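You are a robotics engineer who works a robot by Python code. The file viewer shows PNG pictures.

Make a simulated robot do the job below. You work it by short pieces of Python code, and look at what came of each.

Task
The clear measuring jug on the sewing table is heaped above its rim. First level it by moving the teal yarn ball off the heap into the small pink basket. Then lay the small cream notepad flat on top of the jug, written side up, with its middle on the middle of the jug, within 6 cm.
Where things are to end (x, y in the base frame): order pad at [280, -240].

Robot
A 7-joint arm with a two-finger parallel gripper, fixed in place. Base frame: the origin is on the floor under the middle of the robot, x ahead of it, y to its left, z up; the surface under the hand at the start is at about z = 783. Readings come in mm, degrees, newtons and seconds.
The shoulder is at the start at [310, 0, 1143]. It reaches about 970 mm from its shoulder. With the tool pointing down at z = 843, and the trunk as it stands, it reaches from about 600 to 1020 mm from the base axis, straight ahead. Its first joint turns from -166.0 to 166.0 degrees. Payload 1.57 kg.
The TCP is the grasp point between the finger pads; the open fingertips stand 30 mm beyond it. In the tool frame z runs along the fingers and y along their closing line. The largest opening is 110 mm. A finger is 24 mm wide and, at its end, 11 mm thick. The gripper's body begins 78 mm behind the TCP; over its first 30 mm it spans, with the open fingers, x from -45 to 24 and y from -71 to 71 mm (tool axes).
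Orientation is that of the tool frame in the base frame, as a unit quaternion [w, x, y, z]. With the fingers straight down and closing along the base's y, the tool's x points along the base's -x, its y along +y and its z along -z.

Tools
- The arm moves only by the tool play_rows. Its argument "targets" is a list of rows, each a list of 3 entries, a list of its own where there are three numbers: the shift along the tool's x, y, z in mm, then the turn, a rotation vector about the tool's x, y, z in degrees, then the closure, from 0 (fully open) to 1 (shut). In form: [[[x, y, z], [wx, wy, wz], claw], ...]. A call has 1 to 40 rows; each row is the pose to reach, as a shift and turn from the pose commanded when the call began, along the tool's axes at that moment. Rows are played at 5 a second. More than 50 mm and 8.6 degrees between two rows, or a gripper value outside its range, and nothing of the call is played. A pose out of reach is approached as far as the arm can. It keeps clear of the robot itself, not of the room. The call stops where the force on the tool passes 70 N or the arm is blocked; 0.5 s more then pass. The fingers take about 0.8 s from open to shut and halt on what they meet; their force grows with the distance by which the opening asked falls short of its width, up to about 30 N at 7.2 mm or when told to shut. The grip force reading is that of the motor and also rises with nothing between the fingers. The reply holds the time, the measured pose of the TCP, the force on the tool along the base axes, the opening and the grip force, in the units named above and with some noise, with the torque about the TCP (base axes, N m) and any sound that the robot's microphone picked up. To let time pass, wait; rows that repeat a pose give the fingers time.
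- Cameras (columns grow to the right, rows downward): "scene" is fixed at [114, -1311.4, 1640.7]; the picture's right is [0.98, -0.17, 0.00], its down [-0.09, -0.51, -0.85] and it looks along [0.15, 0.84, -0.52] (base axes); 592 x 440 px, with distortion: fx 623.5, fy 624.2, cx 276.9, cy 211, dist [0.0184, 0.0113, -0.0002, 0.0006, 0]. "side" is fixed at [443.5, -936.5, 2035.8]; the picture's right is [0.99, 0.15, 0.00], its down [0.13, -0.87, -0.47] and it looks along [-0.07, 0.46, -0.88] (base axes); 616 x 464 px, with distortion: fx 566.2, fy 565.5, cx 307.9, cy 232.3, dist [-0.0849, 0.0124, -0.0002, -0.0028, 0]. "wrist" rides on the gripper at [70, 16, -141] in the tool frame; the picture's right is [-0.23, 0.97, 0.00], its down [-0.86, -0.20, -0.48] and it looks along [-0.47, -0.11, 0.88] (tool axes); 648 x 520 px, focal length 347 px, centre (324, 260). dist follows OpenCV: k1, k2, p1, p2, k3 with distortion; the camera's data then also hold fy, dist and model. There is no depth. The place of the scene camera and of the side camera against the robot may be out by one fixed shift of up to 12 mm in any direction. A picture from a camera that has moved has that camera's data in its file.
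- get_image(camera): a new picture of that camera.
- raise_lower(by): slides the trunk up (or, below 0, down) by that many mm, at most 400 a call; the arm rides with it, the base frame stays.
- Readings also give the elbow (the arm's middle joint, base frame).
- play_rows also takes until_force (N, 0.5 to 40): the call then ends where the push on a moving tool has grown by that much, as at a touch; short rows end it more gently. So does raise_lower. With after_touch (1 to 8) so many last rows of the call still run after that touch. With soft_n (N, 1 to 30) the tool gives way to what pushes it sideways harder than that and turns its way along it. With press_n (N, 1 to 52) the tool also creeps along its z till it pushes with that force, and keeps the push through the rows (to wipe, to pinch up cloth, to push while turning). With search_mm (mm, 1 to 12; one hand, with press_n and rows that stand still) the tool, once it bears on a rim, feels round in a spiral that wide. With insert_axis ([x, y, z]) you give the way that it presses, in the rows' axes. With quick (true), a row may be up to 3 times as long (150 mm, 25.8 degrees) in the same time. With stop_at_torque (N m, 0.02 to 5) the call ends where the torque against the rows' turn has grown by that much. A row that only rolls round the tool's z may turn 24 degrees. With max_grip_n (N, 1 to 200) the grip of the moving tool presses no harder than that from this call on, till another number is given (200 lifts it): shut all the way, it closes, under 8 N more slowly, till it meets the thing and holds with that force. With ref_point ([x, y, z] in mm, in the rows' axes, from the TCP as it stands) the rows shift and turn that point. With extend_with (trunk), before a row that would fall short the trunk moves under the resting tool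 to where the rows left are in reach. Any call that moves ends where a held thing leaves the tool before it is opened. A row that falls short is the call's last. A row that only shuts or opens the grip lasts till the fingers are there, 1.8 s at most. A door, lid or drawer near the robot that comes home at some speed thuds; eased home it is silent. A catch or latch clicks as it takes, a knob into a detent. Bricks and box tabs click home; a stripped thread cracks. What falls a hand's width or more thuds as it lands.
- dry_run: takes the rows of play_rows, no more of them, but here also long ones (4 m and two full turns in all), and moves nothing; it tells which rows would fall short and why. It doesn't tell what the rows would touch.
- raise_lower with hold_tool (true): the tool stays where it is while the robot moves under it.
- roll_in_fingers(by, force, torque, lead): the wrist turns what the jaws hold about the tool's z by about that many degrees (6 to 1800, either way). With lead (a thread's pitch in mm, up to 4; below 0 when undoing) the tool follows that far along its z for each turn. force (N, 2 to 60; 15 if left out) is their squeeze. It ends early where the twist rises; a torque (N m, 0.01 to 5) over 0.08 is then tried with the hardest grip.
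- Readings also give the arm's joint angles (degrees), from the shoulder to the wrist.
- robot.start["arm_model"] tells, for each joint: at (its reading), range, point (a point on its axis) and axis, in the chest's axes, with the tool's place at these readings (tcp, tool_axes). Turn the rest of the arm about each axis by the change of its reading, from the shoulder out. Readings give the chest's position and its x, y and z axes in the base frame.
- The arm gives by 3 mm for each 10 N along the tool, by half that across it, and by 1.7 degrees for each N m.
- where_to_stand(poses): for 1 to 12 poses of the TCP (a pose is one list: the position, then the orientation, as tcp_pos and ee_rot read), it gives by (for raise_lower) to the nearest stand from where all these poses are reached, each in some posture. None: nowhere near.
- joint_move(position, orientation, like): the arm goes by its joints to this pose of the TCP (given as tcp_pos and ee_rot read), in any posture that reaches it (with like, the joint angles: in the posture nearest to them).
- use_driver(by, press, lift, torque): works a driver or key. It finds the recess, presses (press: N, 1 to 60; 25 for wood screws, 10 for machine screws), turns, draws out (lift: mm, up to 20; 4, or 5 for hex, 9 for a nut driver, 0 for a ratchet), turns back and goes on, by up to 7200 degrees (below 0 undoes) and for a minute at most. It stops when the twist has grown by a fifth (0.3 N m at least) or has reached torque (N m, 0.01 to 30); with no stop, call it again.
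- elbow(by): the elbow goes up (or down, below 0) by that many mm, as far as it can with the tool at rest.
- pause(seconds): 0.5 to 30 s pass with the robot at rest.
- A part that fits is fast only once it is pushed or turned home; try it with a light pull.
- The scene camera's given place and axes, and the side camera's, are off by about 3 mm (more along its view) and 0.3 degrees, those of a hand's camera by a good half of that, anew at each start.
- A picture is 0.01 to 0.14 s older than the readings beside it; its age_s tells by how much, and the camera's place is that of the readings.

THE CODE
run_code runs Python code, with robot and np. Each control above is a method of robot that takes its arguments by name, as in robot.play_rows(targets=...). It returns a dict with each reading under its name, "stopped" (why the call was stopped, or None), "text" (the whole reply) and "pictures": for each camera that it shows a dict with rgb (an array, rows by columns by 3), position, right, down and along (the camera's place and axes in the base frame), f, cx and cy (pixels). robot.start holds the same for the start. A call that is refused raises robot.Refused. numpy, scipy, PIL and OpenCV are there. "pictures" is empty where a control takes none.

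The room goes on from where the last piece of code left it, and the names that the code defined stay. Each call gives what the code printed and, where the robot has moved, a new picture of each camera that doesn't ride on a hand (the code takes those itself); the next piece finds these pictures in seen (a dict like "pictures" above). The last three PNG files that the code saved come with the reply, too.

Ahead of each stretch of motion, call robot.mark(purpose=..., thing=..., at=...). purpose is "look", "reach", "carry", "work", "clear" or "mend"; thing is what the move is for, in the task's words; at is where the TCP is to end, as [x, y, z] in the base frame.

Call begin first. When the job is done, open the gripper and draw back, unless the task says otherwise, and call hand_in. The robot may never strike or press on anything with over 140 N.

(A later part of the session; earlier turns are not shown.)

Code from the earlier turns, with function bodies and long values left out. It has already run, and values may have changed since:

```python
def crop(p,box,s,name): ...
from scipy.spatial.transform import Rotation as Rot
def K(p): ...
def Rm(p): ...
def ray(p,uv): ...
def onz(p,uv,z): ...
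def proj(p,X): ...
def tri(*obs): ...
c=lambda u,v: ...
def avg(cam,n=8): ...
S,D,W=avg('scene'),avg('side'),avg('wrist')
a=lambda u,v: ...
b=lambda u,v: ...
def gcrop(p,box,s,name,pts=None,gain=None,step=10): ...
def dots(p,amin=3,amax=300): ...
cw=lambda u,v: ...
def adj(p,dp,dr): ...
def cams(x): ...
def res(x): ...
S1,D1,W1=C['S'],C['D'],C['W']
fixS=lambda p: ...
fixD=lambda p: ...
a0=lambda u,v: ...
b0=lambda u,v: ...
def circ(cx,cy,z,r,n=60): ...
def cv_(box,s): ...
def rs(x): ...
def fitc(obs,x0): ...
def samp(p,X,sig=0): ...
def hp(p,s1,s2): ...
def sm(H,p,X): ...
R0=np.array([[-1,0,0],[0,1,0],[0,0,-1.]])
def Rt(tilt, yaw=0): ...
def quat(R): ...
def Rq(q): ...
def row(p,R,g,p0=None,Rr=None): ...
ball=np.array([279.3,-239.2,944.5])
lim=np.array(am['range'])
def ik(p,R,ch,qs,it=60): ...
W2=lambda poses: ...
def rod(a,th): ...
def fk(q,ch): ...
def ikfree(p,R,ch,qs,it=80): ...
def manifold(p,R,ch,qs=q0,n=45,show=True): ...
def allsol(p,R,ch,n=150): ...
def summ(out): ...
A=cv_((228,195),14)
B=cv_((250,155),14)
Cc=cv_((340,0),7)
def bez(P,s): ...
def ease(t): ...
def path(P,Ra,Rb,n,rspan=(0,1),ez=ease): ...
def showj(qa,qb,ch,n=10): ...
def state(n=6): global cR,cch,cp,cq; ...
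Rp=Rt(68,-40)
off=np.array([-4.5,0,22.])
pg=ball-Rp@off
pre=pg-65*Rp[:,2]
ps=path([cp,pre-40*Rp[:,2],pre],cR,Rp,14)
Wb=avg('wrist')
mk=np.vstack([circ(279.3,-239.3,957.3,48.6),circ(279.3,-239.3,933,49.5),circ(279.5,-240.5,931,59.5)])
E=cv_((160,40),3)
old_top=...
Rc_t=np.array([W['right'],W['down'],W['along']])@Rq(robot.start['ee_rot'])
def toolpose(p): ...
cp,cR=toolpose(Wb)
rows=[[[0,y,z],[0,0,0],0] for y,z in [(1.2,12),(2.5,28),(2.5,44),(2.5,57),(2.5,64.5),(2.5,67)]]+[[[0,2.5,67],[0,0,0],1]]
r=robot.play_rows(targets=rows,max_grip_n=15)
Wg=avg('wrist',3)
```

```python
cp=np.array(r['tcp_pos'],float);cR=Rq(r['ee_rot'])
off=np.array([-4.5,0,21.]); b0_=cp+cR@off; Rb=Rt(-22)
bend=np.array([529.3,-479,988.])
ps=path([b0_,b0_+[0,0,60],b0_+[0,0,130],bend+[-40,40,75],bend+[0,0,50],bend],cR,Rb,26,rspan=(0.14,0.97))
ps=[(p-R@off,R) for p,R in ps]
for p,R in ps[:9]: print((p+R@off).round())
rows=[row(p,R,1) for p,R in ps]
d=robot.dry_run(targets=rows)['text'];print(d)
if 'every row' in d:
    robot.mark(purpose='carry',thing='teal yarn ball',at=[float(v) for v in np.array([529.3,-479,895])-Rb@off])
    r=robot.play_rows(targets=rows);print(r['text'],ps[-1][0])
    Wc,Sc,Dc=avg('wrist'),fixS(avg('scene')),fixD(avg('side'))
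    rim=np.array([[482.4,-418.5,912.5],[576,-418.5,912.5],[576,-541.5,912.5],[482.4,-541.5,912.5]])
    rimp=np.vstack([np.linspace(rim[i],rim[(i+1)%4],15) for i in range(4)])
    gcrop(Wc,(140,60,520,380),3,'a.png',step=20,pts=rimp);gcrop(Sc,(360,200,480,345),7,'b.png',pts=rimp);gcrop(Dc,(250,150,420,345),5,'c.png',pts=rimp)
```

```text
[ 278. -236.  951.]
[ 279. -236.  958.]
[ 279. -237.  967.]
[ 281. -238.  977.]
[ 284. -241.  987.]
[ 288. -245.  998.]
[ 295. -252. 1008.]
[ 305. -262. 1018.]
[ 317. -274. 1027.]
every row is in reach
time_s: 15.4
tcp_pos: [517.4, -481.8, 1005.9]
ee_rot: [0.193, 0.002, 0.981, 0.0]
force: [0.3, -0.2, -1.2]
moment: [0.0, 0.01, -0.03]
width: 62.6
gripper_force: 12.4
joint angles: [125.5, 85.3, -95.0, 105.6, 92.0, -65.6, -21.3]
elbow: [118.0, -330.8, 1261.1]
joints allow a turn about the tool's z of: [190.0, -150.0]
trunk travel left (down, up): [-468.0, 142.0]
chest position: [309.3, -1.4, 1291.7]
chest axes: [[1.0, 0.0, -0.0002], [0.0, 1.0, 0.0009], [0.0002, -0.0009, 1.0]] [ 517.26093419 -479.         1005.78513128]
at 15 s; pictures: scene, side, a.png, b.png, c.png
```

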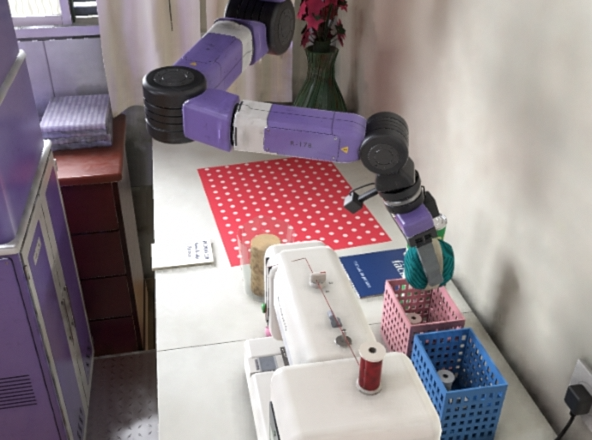

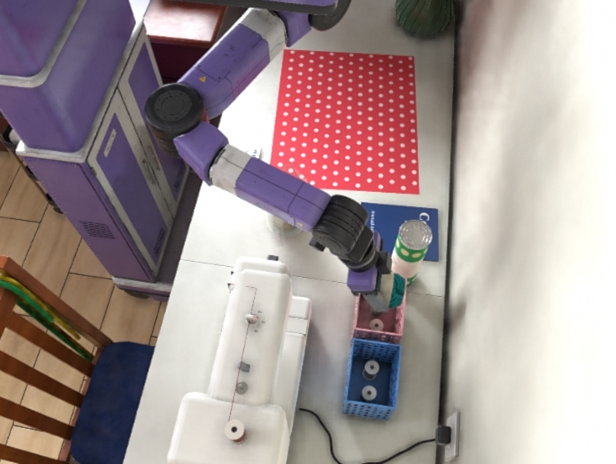

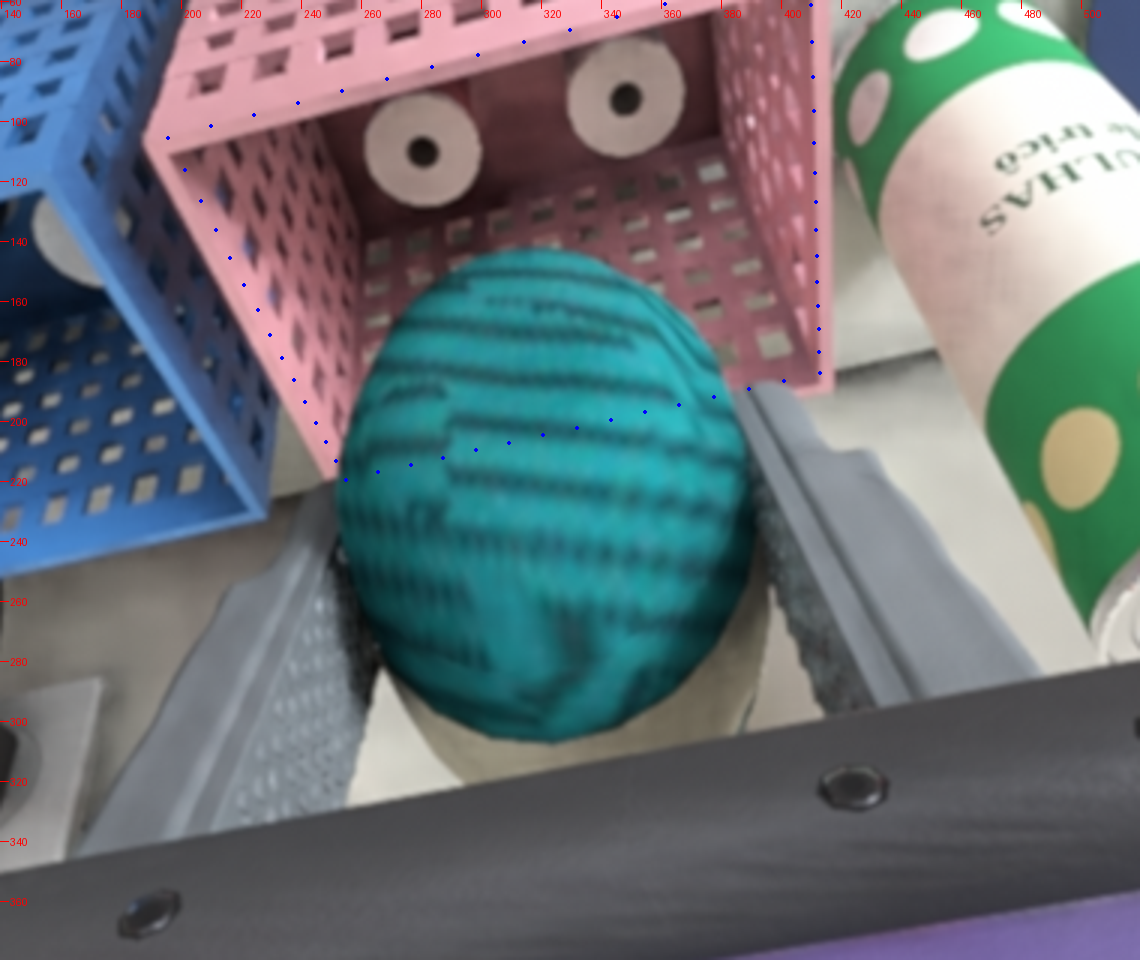

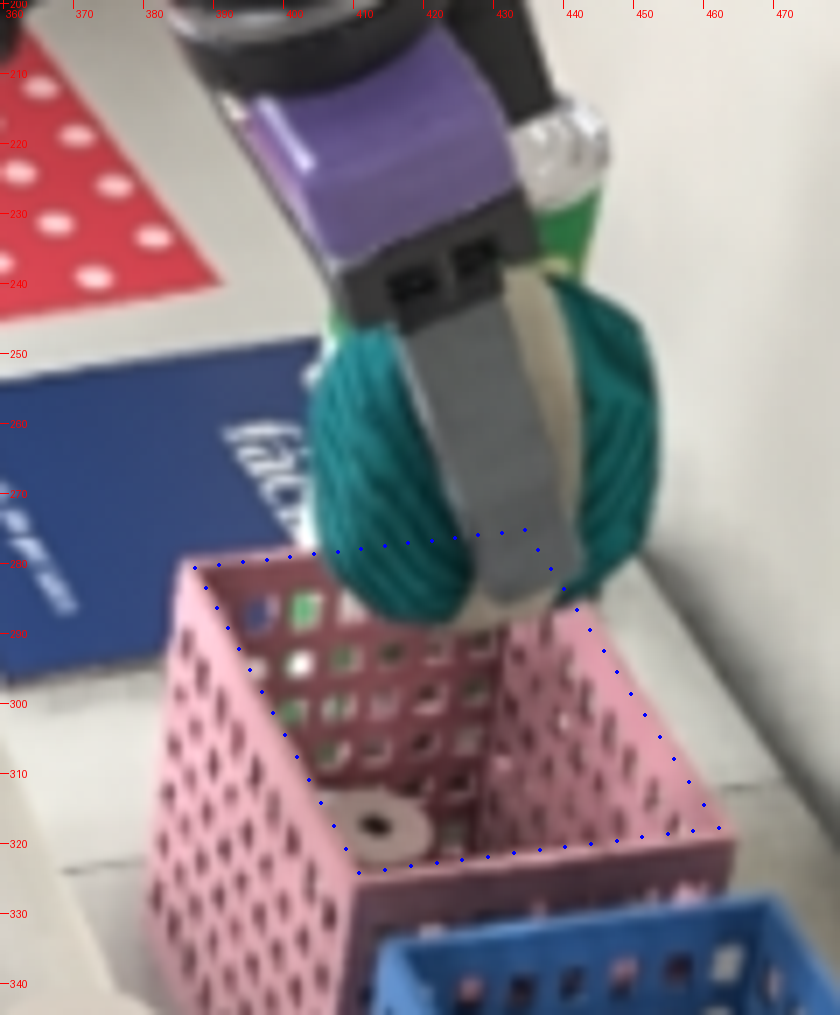

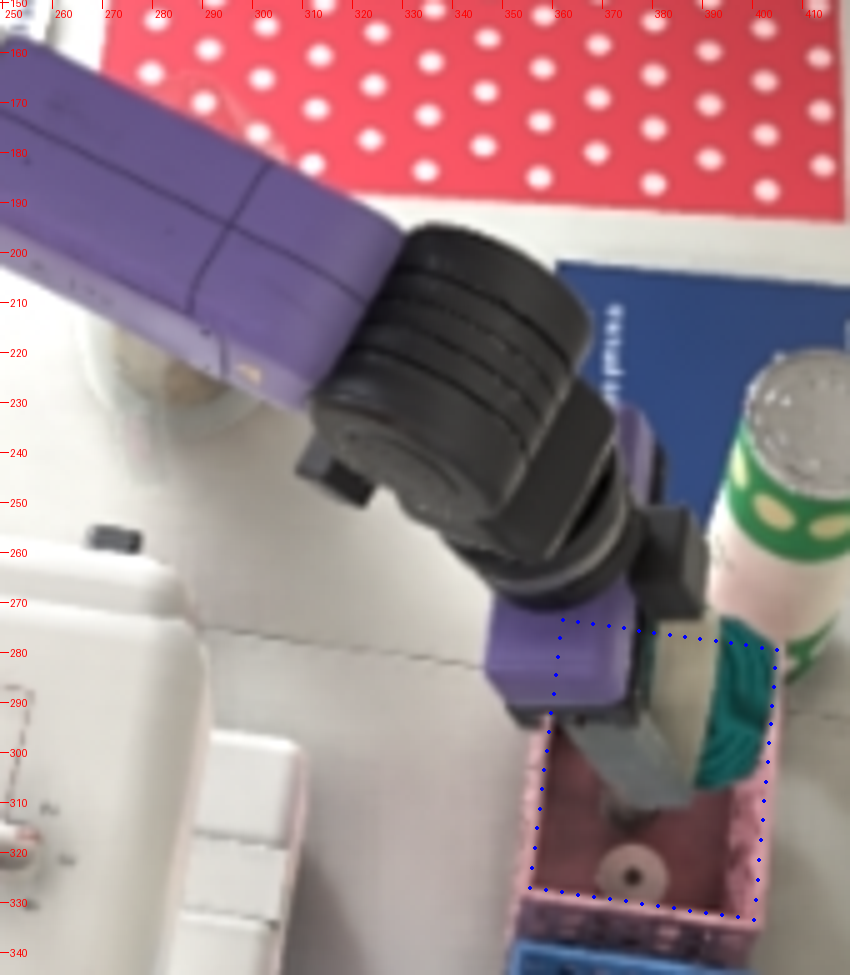

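```python
E=cv_((140,60),3)
print('rim by wrist',[onz(Wc,E(*q),912.5).round(1) for q in [(167,154),(822,385),(640,27),(335,470),(143,143),(833,391)]])
print('spools',[onz(Wc,E(*q),841).round(1) for q in [(422,151),(626,99)]], tri((Wc,E(626,99)),(S1,a(267,638)),(D1,b(295,561))))
cp=np.array(r['tcp_pos'],float);cR=Rq(r['ee_rot']); print(cp,toolpose(Wc)[0],'ball',cp+cR@off)
def intool(p,uv,x=12):
    o,v=ray(p,uv); t,R=toolpose(p); o=R.T@(o-t); v=R.T@v; return (o+v*(x-o[0])/v[0]).round(1)
print([intool(Wc,E(*q)) for q in [(735,388),(780,382),(828,448),(870,452),(945,565),(1042,675),(876,705)]])
print([intool(Wc,E(*q)) for q in [(305,495),(272,568),(232,588),(160,705),(75,850),(200,835)]])
# ball outline model
prof=np.array([(0,38),(24,38.5),(32,36),(42,27),(48.4,13),(50,0)]);prof=np.vstack([prof,prof[:-1]*[1,-1]])
bc=cp+cR@off
t=np.linspace(0,2*np.pi,30,endpoint=False)
M=np.vstack([np.c_[np.full(30,h),rr_*np.cos(t)*.72,rr_*np.sin(t)] for rr_,h in prof])+bc
gcrop(Sc,(385,225,470,305),10,'a.png',pts=M);gcrop(Dc,(345,255,415,340),10,'b.png',pts=M);gcrop(Wc,(220,120,420,330),4,'c.png',pts=M,step=20)
```

```text
rim by wrist [array([ 485.3, -543.2,  912.5]), array([ 580. , -418. ,  912.5]), array([ 485.1, -449.8,  912.5]), array([ 572. , -542.9,  912.5]), array([ 482.2, -546.4,  912.5]), array([ 582.7, -415.2,  912.5])]
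spools [array([ 531.8, -506.2,  841. ]), array([ 532. , -450.6,  841. ])] (array([ 529.6, -450.8,  843.5]), [array([-0.3, -1.4]), array([ 0.4, -0.2]), array([ 0.1, -0. ])])
[ 517.4 -481.8 1005.9] [ 517.90127179 -481.99862221 1009.67193041] ball [ 529.51965018 -481.83388308  988.16971711]
[array([12. , 34.2, 29. ]), array([12. , 41.3, 26.9]), array([12. , 41.9, -4.4]), array([12. , 46.5, -8.8]), array([ 12. ,  45.5, -42.1]), array([ 12. ,  46.6, -64.1]), array([ 12. ,  32.3, -63.9])]
[array([ 12. , -40.6,  23.8]), array([ 12. , -39.6,  -4.2]), array([ 12. , -44.7,  -8.2]), array([ 12. , -45.5, -37.7]), array([ 12. , -45.6, -62.8]), array([ 12. , -32.1, -64.2])]
at 15 s; pictures: a.png, b.png, c.png
```

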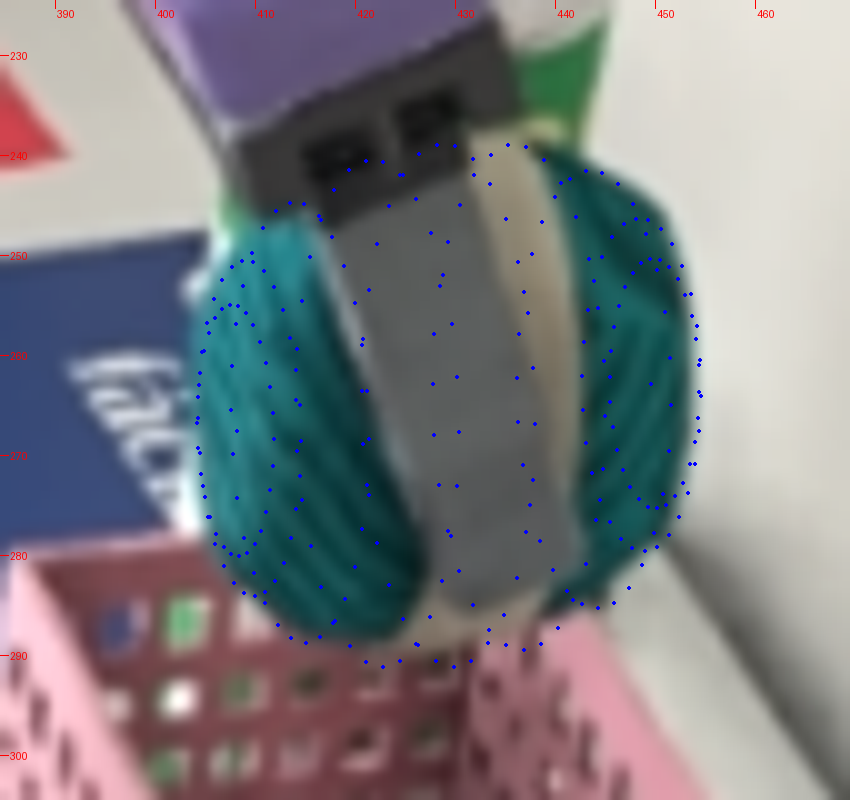

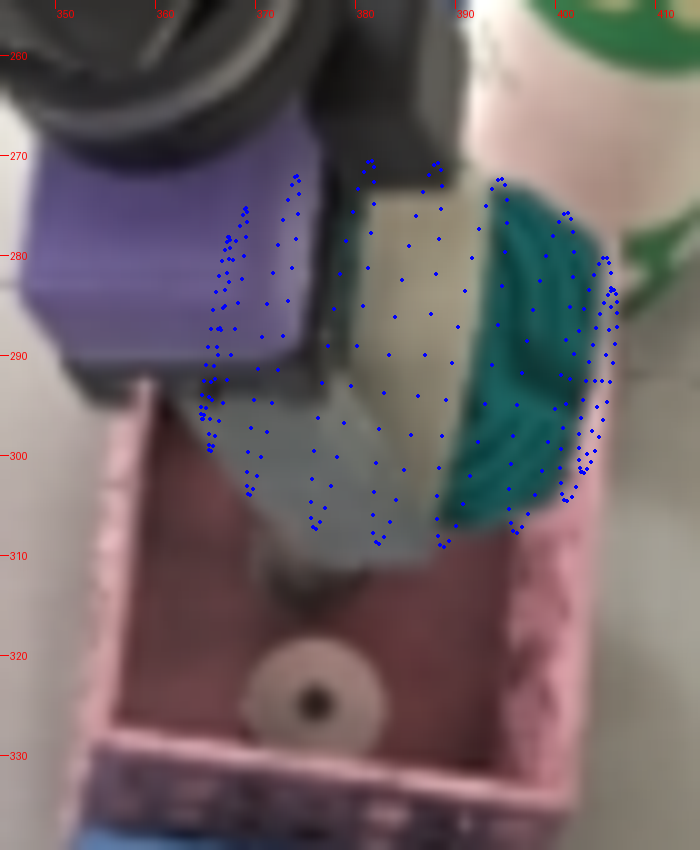

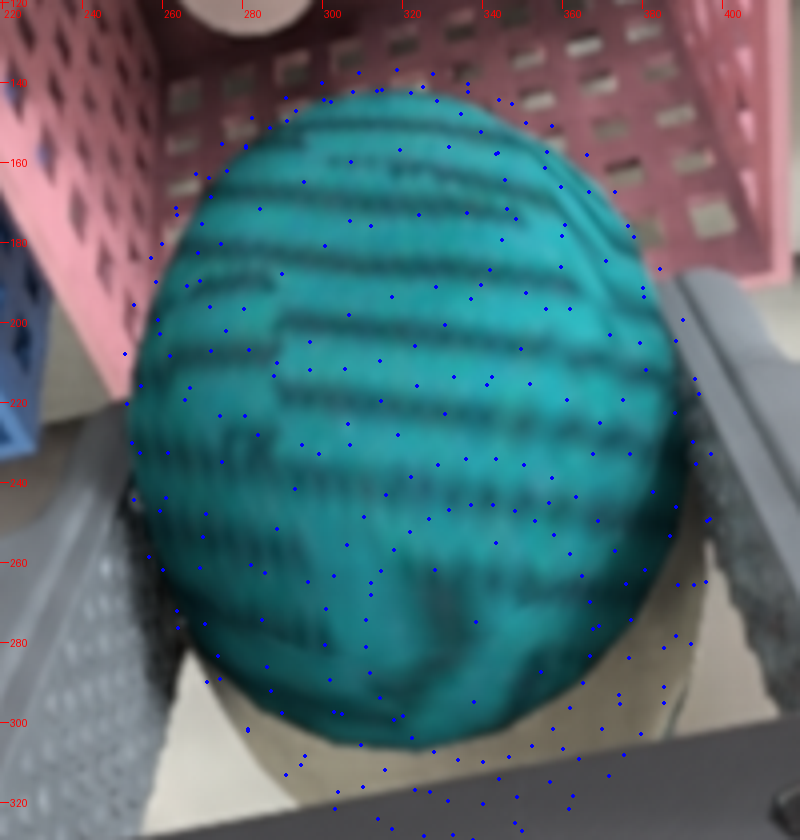

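```python
tg=cp+[1.5,1.7,-93]
robot.mark(purpose='carry',thing='teal yarn ball',at=[float(v) for v in tg])
rows=[row(cp+[1.5,1.7,-z],cR,1) for z in (15,35,55,75,93)]
r=robot.play_rows(targets=rows,until_force=3);print(r['text'],r['stopped'])
Wc,Sc,Dc=avg('wrist',4),fixS(avg('scene',4)),fixD(avg('side',4))
gcrop(Wc,(120,60,520,380),3,'a.png',step=20);gcrop(Sc,(370,240,480,345),8,'b.png');gcrop(Dc,(335,255,420,345),9,'c.png')
```

```text
time_s: 19.5
tcp_pos: [517.7, -479.5, 914.1]
ee_rot: [0.192, 0.002, 0.981, 0.001]
force: [1.2, -0.2, -0.2]
moment: [0.02, -0.01, 0.02]
width: 62.6
gripper_force: 13.1
joint angles: [124.8, 78.3, -102.6, 101.5, 84.6, -59.7, -23.6]
elbow: [127.6, -324.6, 1205.5]
joints allow a turn about the tool's z of: [200.0, -150.0]
trunk travel left (down, up): [-468.0, 142.0]
chest position: [309.3, -1.4, 1292.0]
chest axes: [[1.0, 0.0, -0.0002], [0.0, 1.0, 0.0009], [0.0002, -0.0009, 1.0]] None
at 19 s; pictures: scene, side, a.png, b.png, c.png
```

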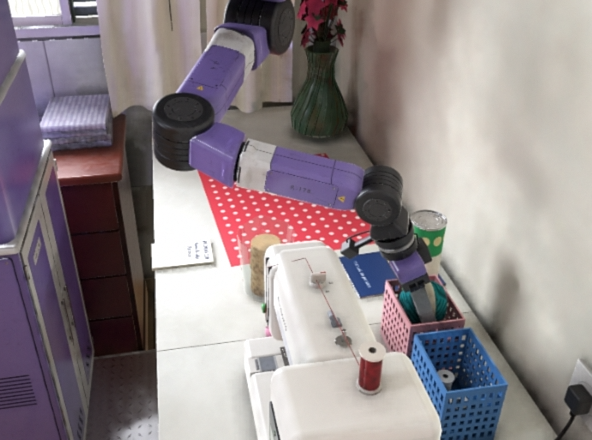

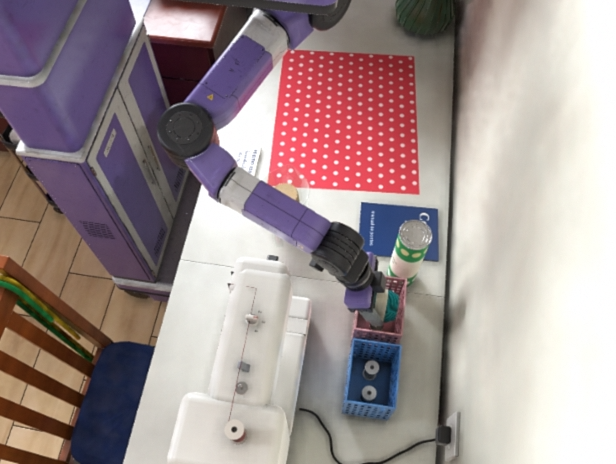

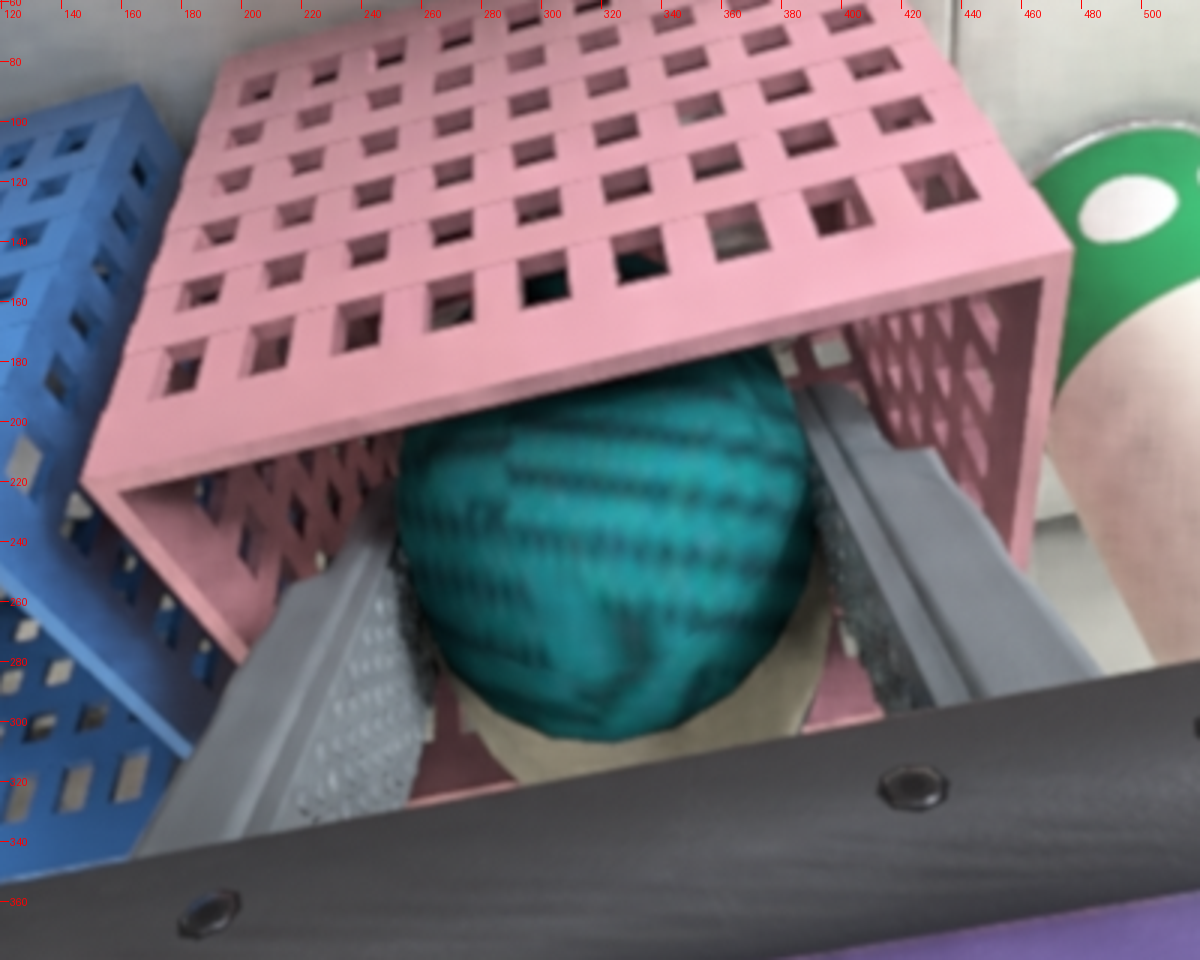

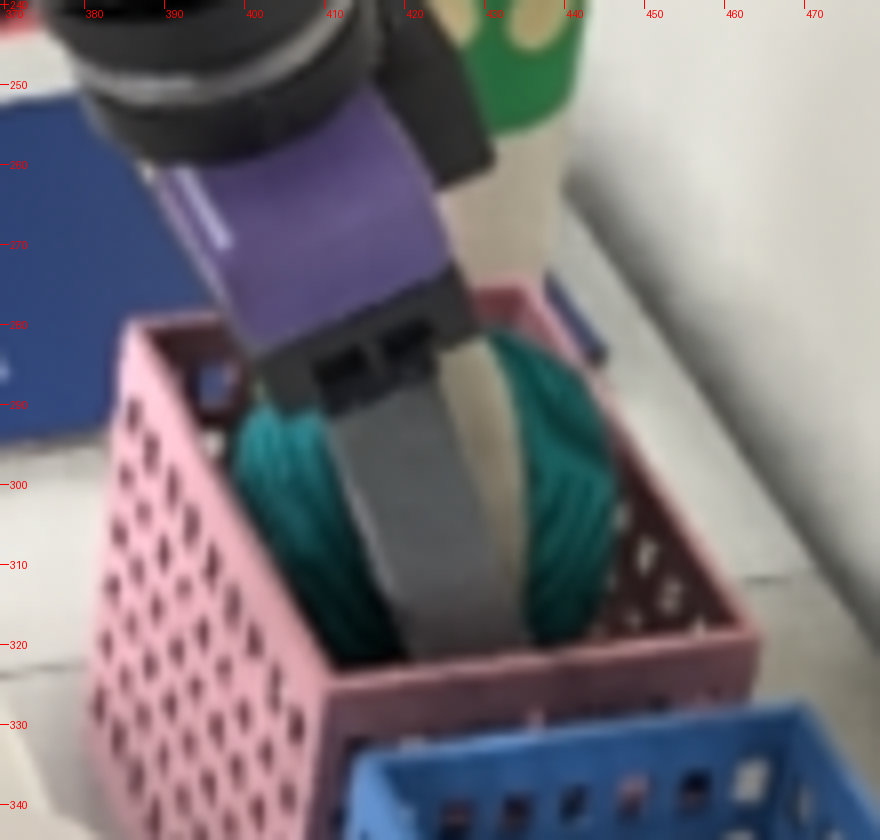

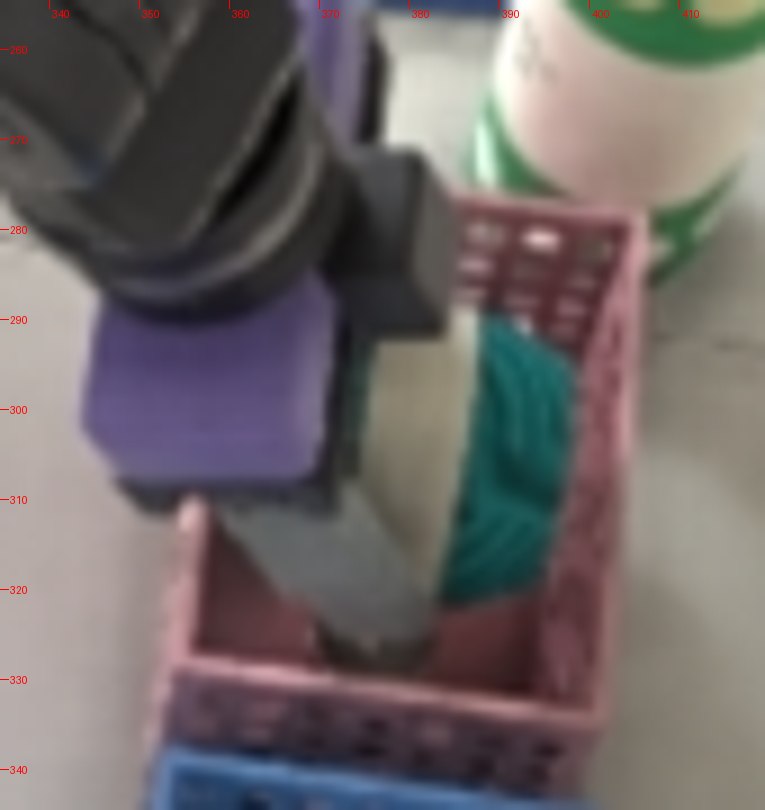

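```python
E=cv_((120,60),3); t_,R_=toolpose(Wc)
ys=[(R_.T@(onz(Wc,E(*q),912.5+t_[2]-914.1)-t_)).round(1) for q in [(120,492),(1043,279),(240,662),(1008,545)]];print(ys)
robot.mark(purpose='clear',thing='teal yarn ball',at=[518.,-480.,1050.])
r=robot.play_rows(targets=[[[0,0,0],[0,0,0],g] for g in (0.3,0.18,0.091)]);print(r['text'])
Wc,Sc,Dc=avg('wrist',4),fixS(avg('scene',4)),fixD(avg('side',4))
gcrop(Wc,(120,60,520,380),3,'a.png',step=20);gcrop(Sc,(370,240,480,345),8,'b.png');gcrop(Dc,(335,255,420,345),9,'c.png')
```

```text
[array([ 32.2, -60.4, -11.1]), array([ 32.4,  61.1, -11.5]), array([ -4. , -63.4,   3.6]), array([-13.3,  60.7,   6.9])]
time_s: 20.6
tcp_pos: [517.4, -479.0, 914.2]
ee_rot: [0.192, 0.001, 0.981, -0.002]
force: [1.0, -0.6, 0.0]
mean force: [-0.16, -0.01, -0.07]
moment: [-0.01, -0.01, 0.04]
width: 99.7
gripper_force: 0.0
joint angles: [124.8, 78.3, -102.6, 101.8, 84.2, -59.7, -23.3]
elbow: [125.0, -326.8, 1206.2]
joints allow a turn about the tool's z of: [200.0, -150.0]
trunk travel left (down, up): [-468.0, 142.0]
chest position: [309.2, -1.3, 1292.0]
chest axes: [[1.0, 0.0, -0.0002], [0.0, 1.0, 0.0009], [0.0002, -0.0009, 1.0]]
at 21 s; pictures: scene, side, a.png, b.png, c.png
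```

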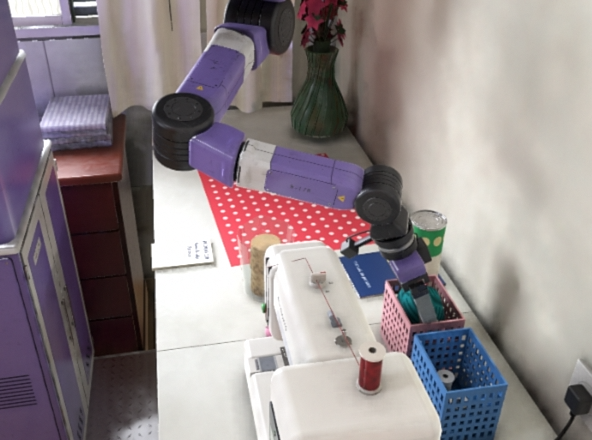

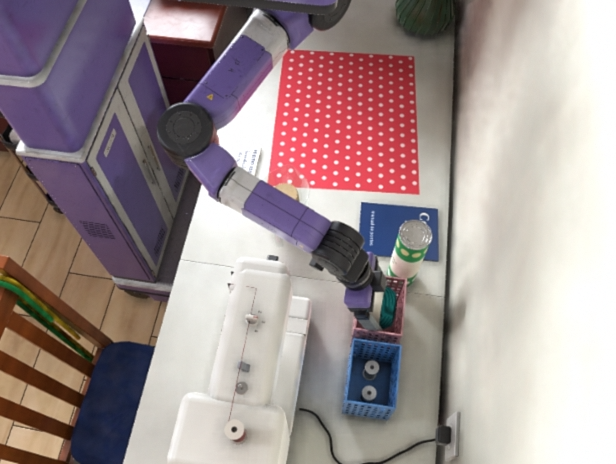

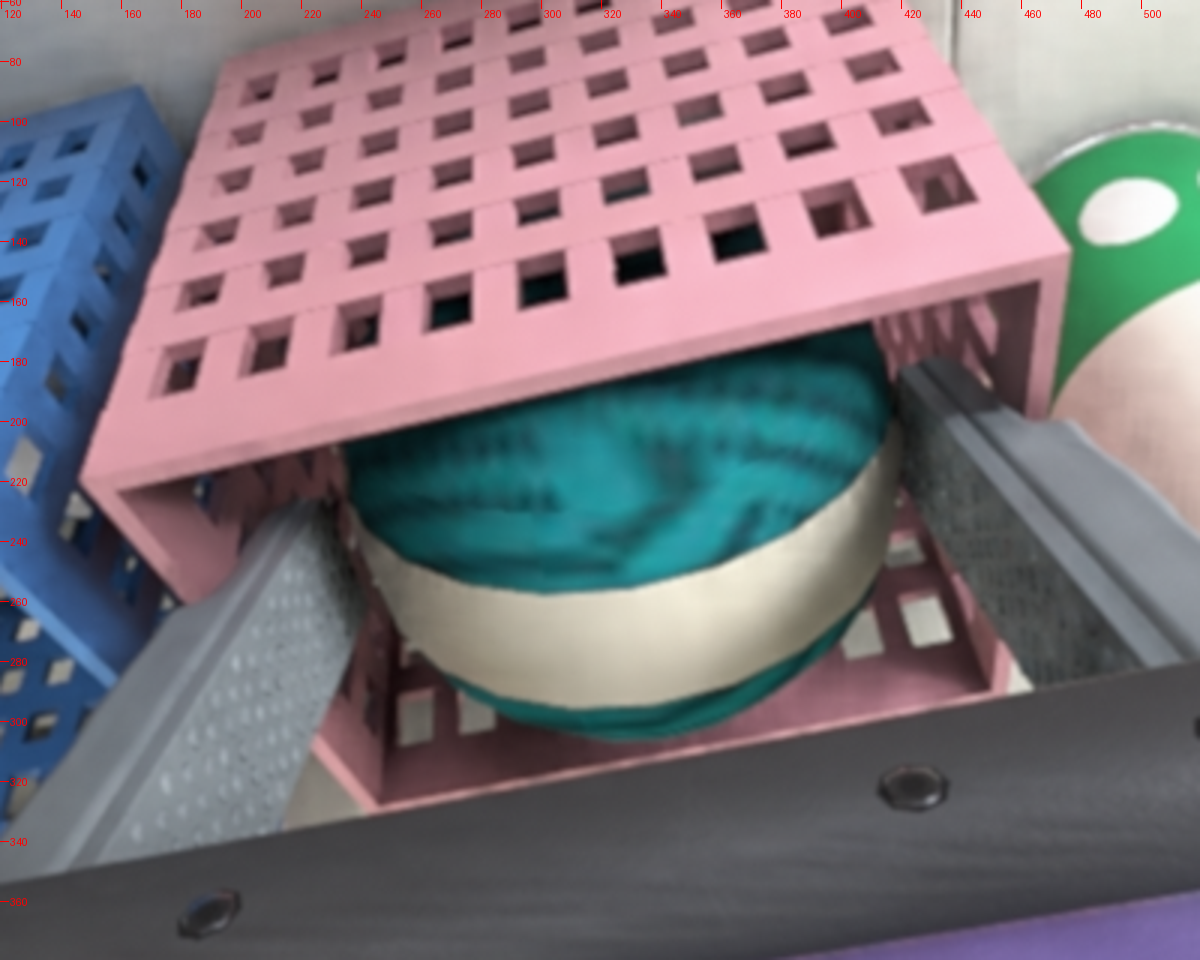

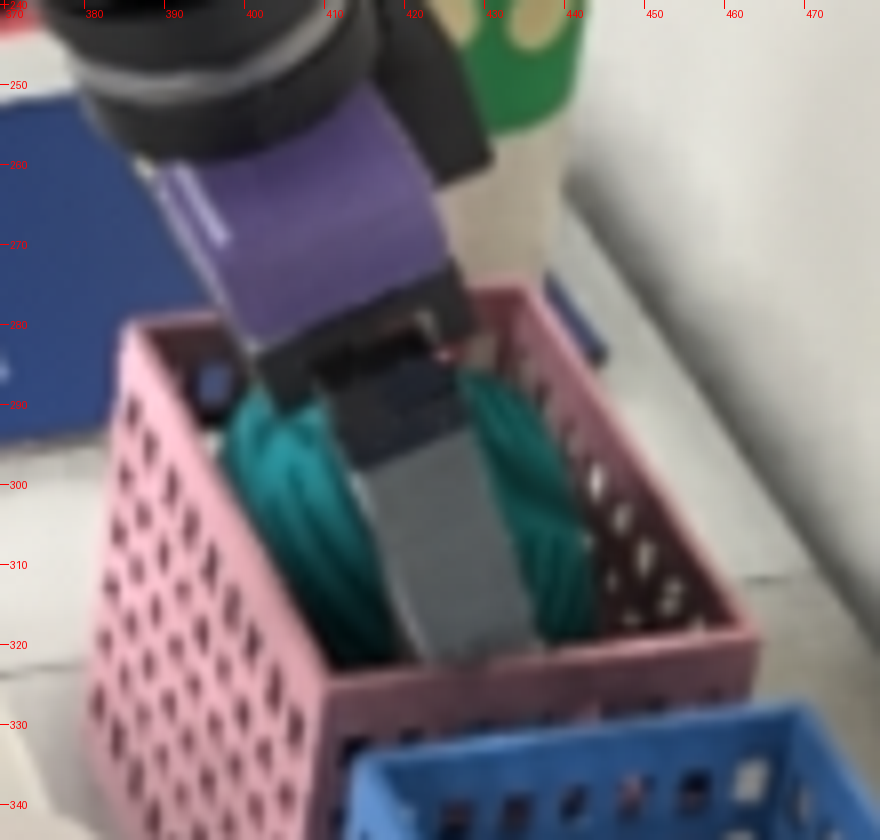

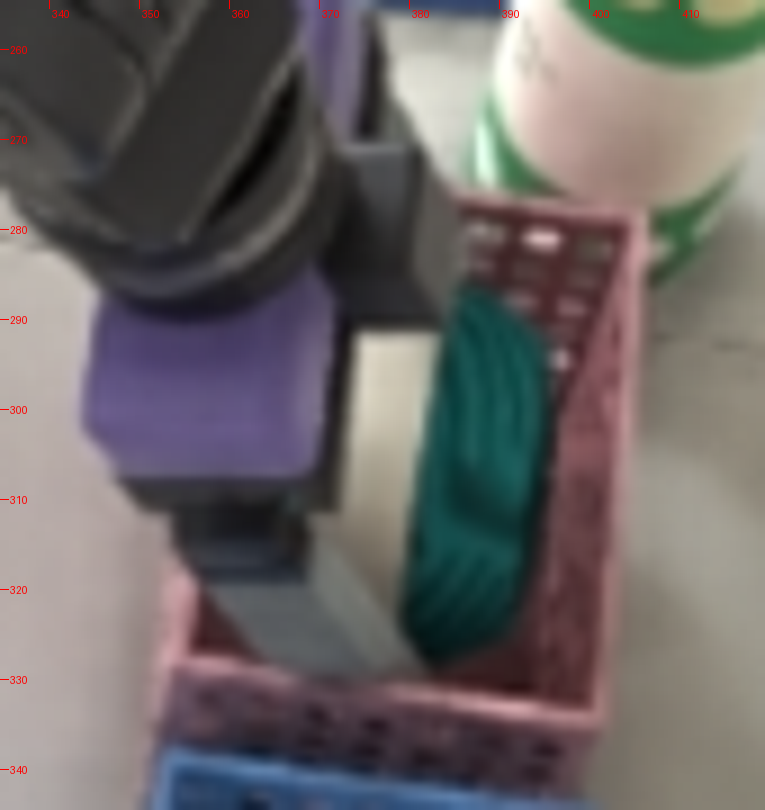

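```python
robot.mark(purpose='clear',thing='teal yarn ball',at=[517.5,-479.3,1050.])
r=robot.raise_lower(by=136);print(r['text'])
Wc,Sc,Dc=avg('wrist',4),fixS(avg('scene',4)),fixD(avg('side',4))
gcrop(Wc,(120,0,520,300),3,'a.png',step=20);gcrop(Sc,(370,240,480,365),8,'b.png');gcrop(Sc,(220,200,320,310),9,'c.png')
```

```text
time_s: 22.9
tcp_pos: [517.0, -480.2, 1051.3]
ee_rot: [0.192, 0.001, 0.981, -0.002]
force: [-0.7, 0.2, 0.6]
moment: [-0.03, 0.0, -0.04]
width: 99.7
gripper_force: 0.1
joint angles: [124.8, 78.7, -103.0, 101.8, 84.5, -59.3, -23.3]
elbow: [128.0, -326.6, 1346.8]
trunk travel left (down, up): [-604.0, 6.0]
chest position: [309.2, -1.0, 1427.9]
chest axes: [[1.0, 0.0, -0.0002], [0.0, 1.0, 0.0009], [0.0002, -0.0009, 1.0]]
at 23 s; pictures: scene, side, a.png, b.png, c.png
```

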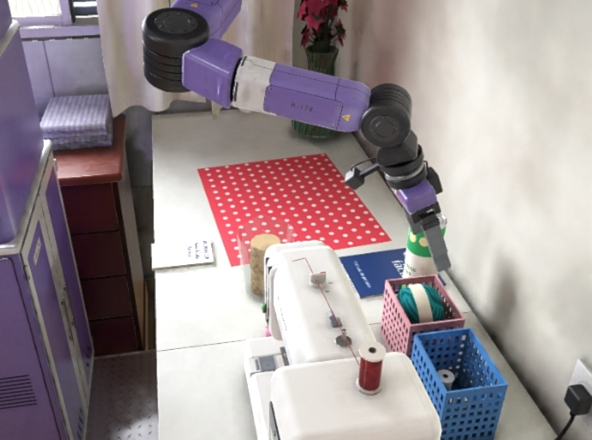

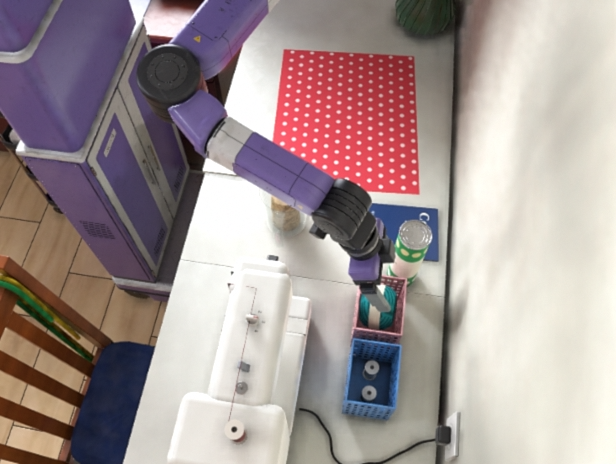

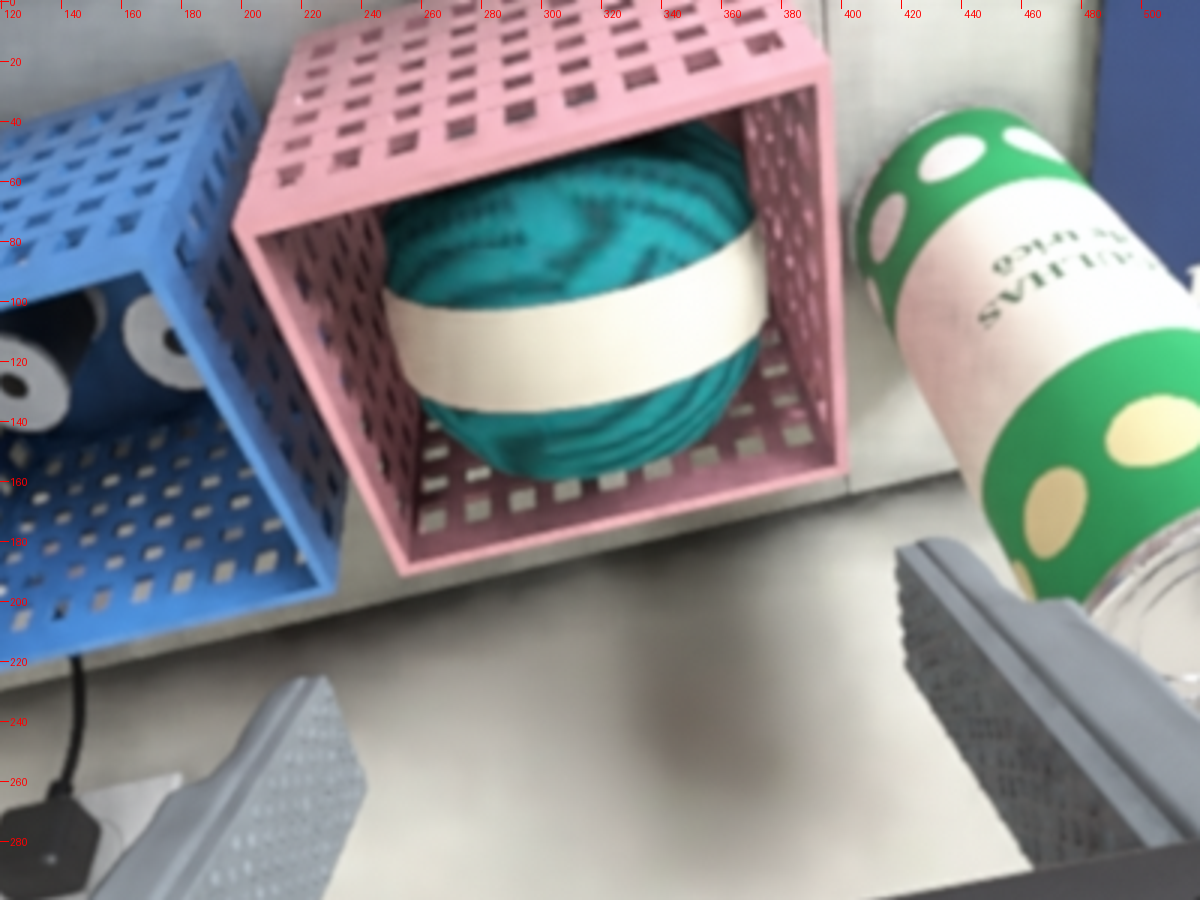

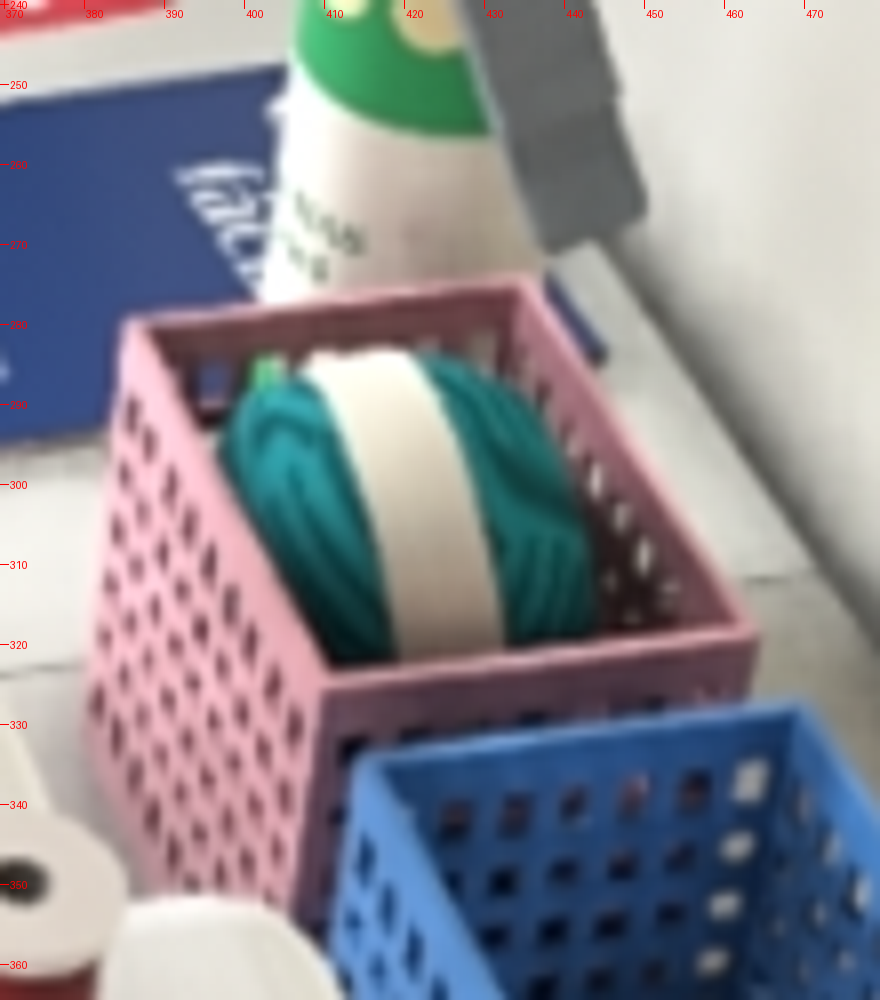

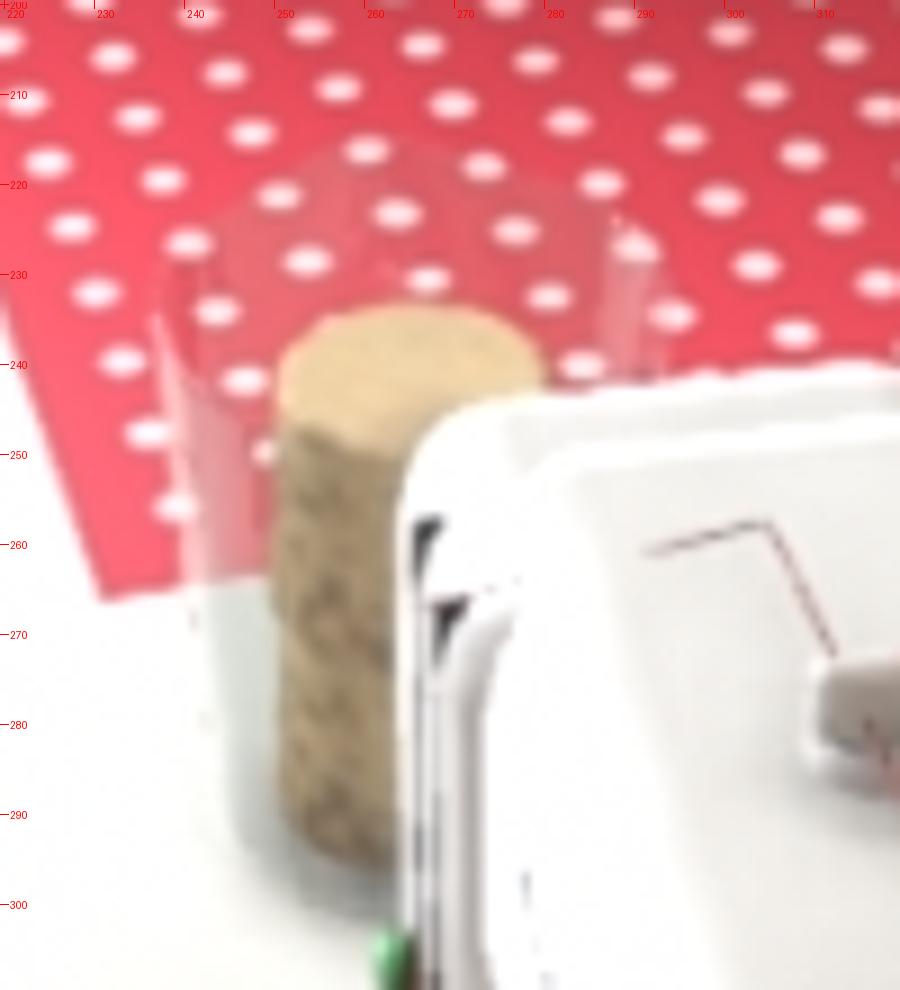

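```python
from scipy.optimize import minimize
ch=1427.5; qa=np.array(r['joint angles']); print(fk(qa,ch)[0])
HS_=np.array([[0,s*58,z,15] for s in (-1,1) for z in (18,-15,-50)]+[[-10,y,-108,42] for y in (-45,0,45)]+[[75,16,-150,28],[0,0,-173,45],[0,0,-243,68]],float)
def spheres(q):
    t,R,J,_=fk(q,ch); C_=[t+HS_[:,:3]@R.T,np.linspace(J[4],J[5],4),[J[3]],np.linspace(J[1],J[3],5)[1:4]]
    return np.vstack(C_),np.r_[HS_[:,3],[58]*4,80,[62]*3],t,R
def dbox(X,lo,hi):
    d=np.maximum(np.array(lo)-X,X-np.array(hi)); return np.linalg.norm(np.maximum(d,0),axis=1)+np.minimum(d.max(1),0)
def dcyl(X,c,r_,top):
    d=np.c_[np.hypot(X[:,0]-c[0],X[:,1]-c[1])-r_,X[:,2]-top]; return np.linalg.norm(np.maximum(d,0),axis=1)+np.minimum(d.max(1),0)
names=['machine','lever','jug','handle','can','basket','wall','vase','table']
def clear(q):
    X,rad,t,R=spheres(q)
    d=np.array([dbox(X,(205,-900,0),(372,-478,1100)),dbox(X,(270,-480,0),(310,-410,965)),dcyl(X,(280,-237),66,931),dbox(X,(268,-342,0),(292,-295,922)),dcyl(X,(580,-349),40,996),dbox(X,(478,-700,0),(582,-413,942)),685-X[:,0],dcyl(X,(600,480),140,1400),X[:,2]-783])-rad
    return d.min(1),t,R
def evalp(qs,n=14):
    T=[];Dm=[];Rs=[]
    for q1,q2 in zip(qs[:-1],qs[1:]):
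        for s in np.linspace(0,1,n):
            d,t,R=clear((1-s)*q1+s*q2);T.append(t);Dm.append(d);Rs.append(R)
    return np.array(T),np.array(Dm),np.array(Rs)
goal=np.array([103,-80,880.])
def cost(qe):
    T,Dm,Rs=evalp([qa,qe])
    L=np.linalg.norm(np.diff(T,axis=0),axis=1).sum()+1.6*np.linalg.norm(T[-1]-goal)
    rot=np.degrees(Rot.from_matrix(Rs[-1].T@R0).magnitude())
    return L+4*rot+0.3*(np.maximum(40-Dm[1:],0)**2).sum()
best=[]
for qs in ([98,-33,38,140,20,-105,-126],[50,-60,45,140,40,-85,-80],[130,-25,20,135,10,-110,-140],[70,-30,30,135,20,-105,-100]):
    bnds=[(l+5,h-5) for l,h in lim]; bnds[1]=(-78,-22); bnds[0]=(0,140)
    s=minimize(cost,qs,bounds=bnds,method='L-BFGS-B',options=dict(maxiter=60,eps=1e-3))
    T,Dm,Rs=evalp([qa,s.x]); print(round(s.fun),s.x.round(),T[-1].round(),Rs[-1][:,2].round(2),Dm.min(0).round()); best.append((s.fun,s.x))
qe=min(best,key=lambda t:t[0])[1]; showj(qa,qe,ch)
```

```text
[ 516.58345614 -478.28915405 1051.66068842]
1267 [ 140.  -27.   18.  142.   52. -110. -126.] [ 199. -178.  998.] [ 0.31 -0.56 -0.77] [ 38.  93.  37.  80.  49.  78.  65. 203. 157.]
1267 [ 140.  -27.   18.  142.   52. -110. -126.] [ 199. -178.  998.] [ 0.31 -0.56 -0.77] [ 38.  93.  37.  80.  49.  78.  65. 203. 157.]
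1278 [ 140.  -29.   27.  142.   52. -110. -134.] [ 168. -128.  990.] [ 0.22 -0.54 -0.81] [ 37.  90.  39.  93.  49.  78.  68. 188. 148.]
1267 [ 140.  -27.   18.  142.   52. -110. -126.] [ 199. -178.  998.] [ 0.31 -0.56 -0.77] [ 38.  93.  37.  80.  49.  78.  65. 203. 157.]
0.0 tcp [ 517. -478. 1052.] z [ 0.37 -0.01 -0.93] y [ 0.  1. -0.] wr [ 425. -477. 1277.] el [ 128. -326. 1345.]
0.1 tcp [ 566. -463. 1098.] z [ 0.55 -0.   -0.84] y [-0.14  0.98 -0.1 ] wr [ 433. -463. 1302.] el [ 131. -307. 1286.]
0.2 tcp [ 582. -464. 1150.] z [ 0.69 -0.04 -0.73] y [-0.2   0.95 -0.25] wr [ 416. -453. 1327.] el [ 140. -280. 1230.]
0.3 tcp [ 566. -475. 1195.] z [ 0.78 -0.13 -0.61] y [-0.17  0.9  -0.41] wr [ 376. -444. 1343.] el [ 154. -245. 1179.]
0.4 tcp [ 522. -490. 1222.] z [ 0.83 -0.25 -0.5 ] y [-0.08  0.83 -0.55] wr [ 320. -429. 1343.] el [ 174. -204. 1134.]
0.5 tcp [ 457. -496. 1225.] z [ 0.82 -0.39 -0.42] y [ 0.03  0.76 -0.65] wr [ 258. -401. 1327.] el [ 200. -158. 1097.]
0.6 tcp [ 382. -486. 1202.] z [ 0.75 -0.53 -0.39] y [ 0.13  0.7  -0.7 ] wr [ 199. -357. 1297.] el [ 233. -107. 1069.]
0.7 tcp [ 309. -451. 1158.] z [ 0.65 -0.64 -0.42] y [ 0.19  0.67 -0.72] wr [ 152. -295. 1260.] el [ 271.  -54. 1051.]
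0.8 tcp [ 249. -386. 1101.] z [ 0.52 -0.69 -0.5 ] y [ 0.23  0.68 -0.7 ] wr [ 123. -218. 1223.] el [ 315.   -0. 1045.]
0.9 tcp [ 210. -294. 1043.] z [ 0.4  -0.67 -0.63] y [ 0.24  0.74 -0.63] wr [ 114. -131. 1196.] el [ 362.   52. 1052.]
1.0 tcp [ 199. -178.  998.] z [ 0.31 -0.56 -0.77] y [ 0.24  0.83 -0.51] wr [ 124.  -42. 1185.] el [ 412.  102. 1073.]
at 23 s; pictures: none, as the robot has not moved
```

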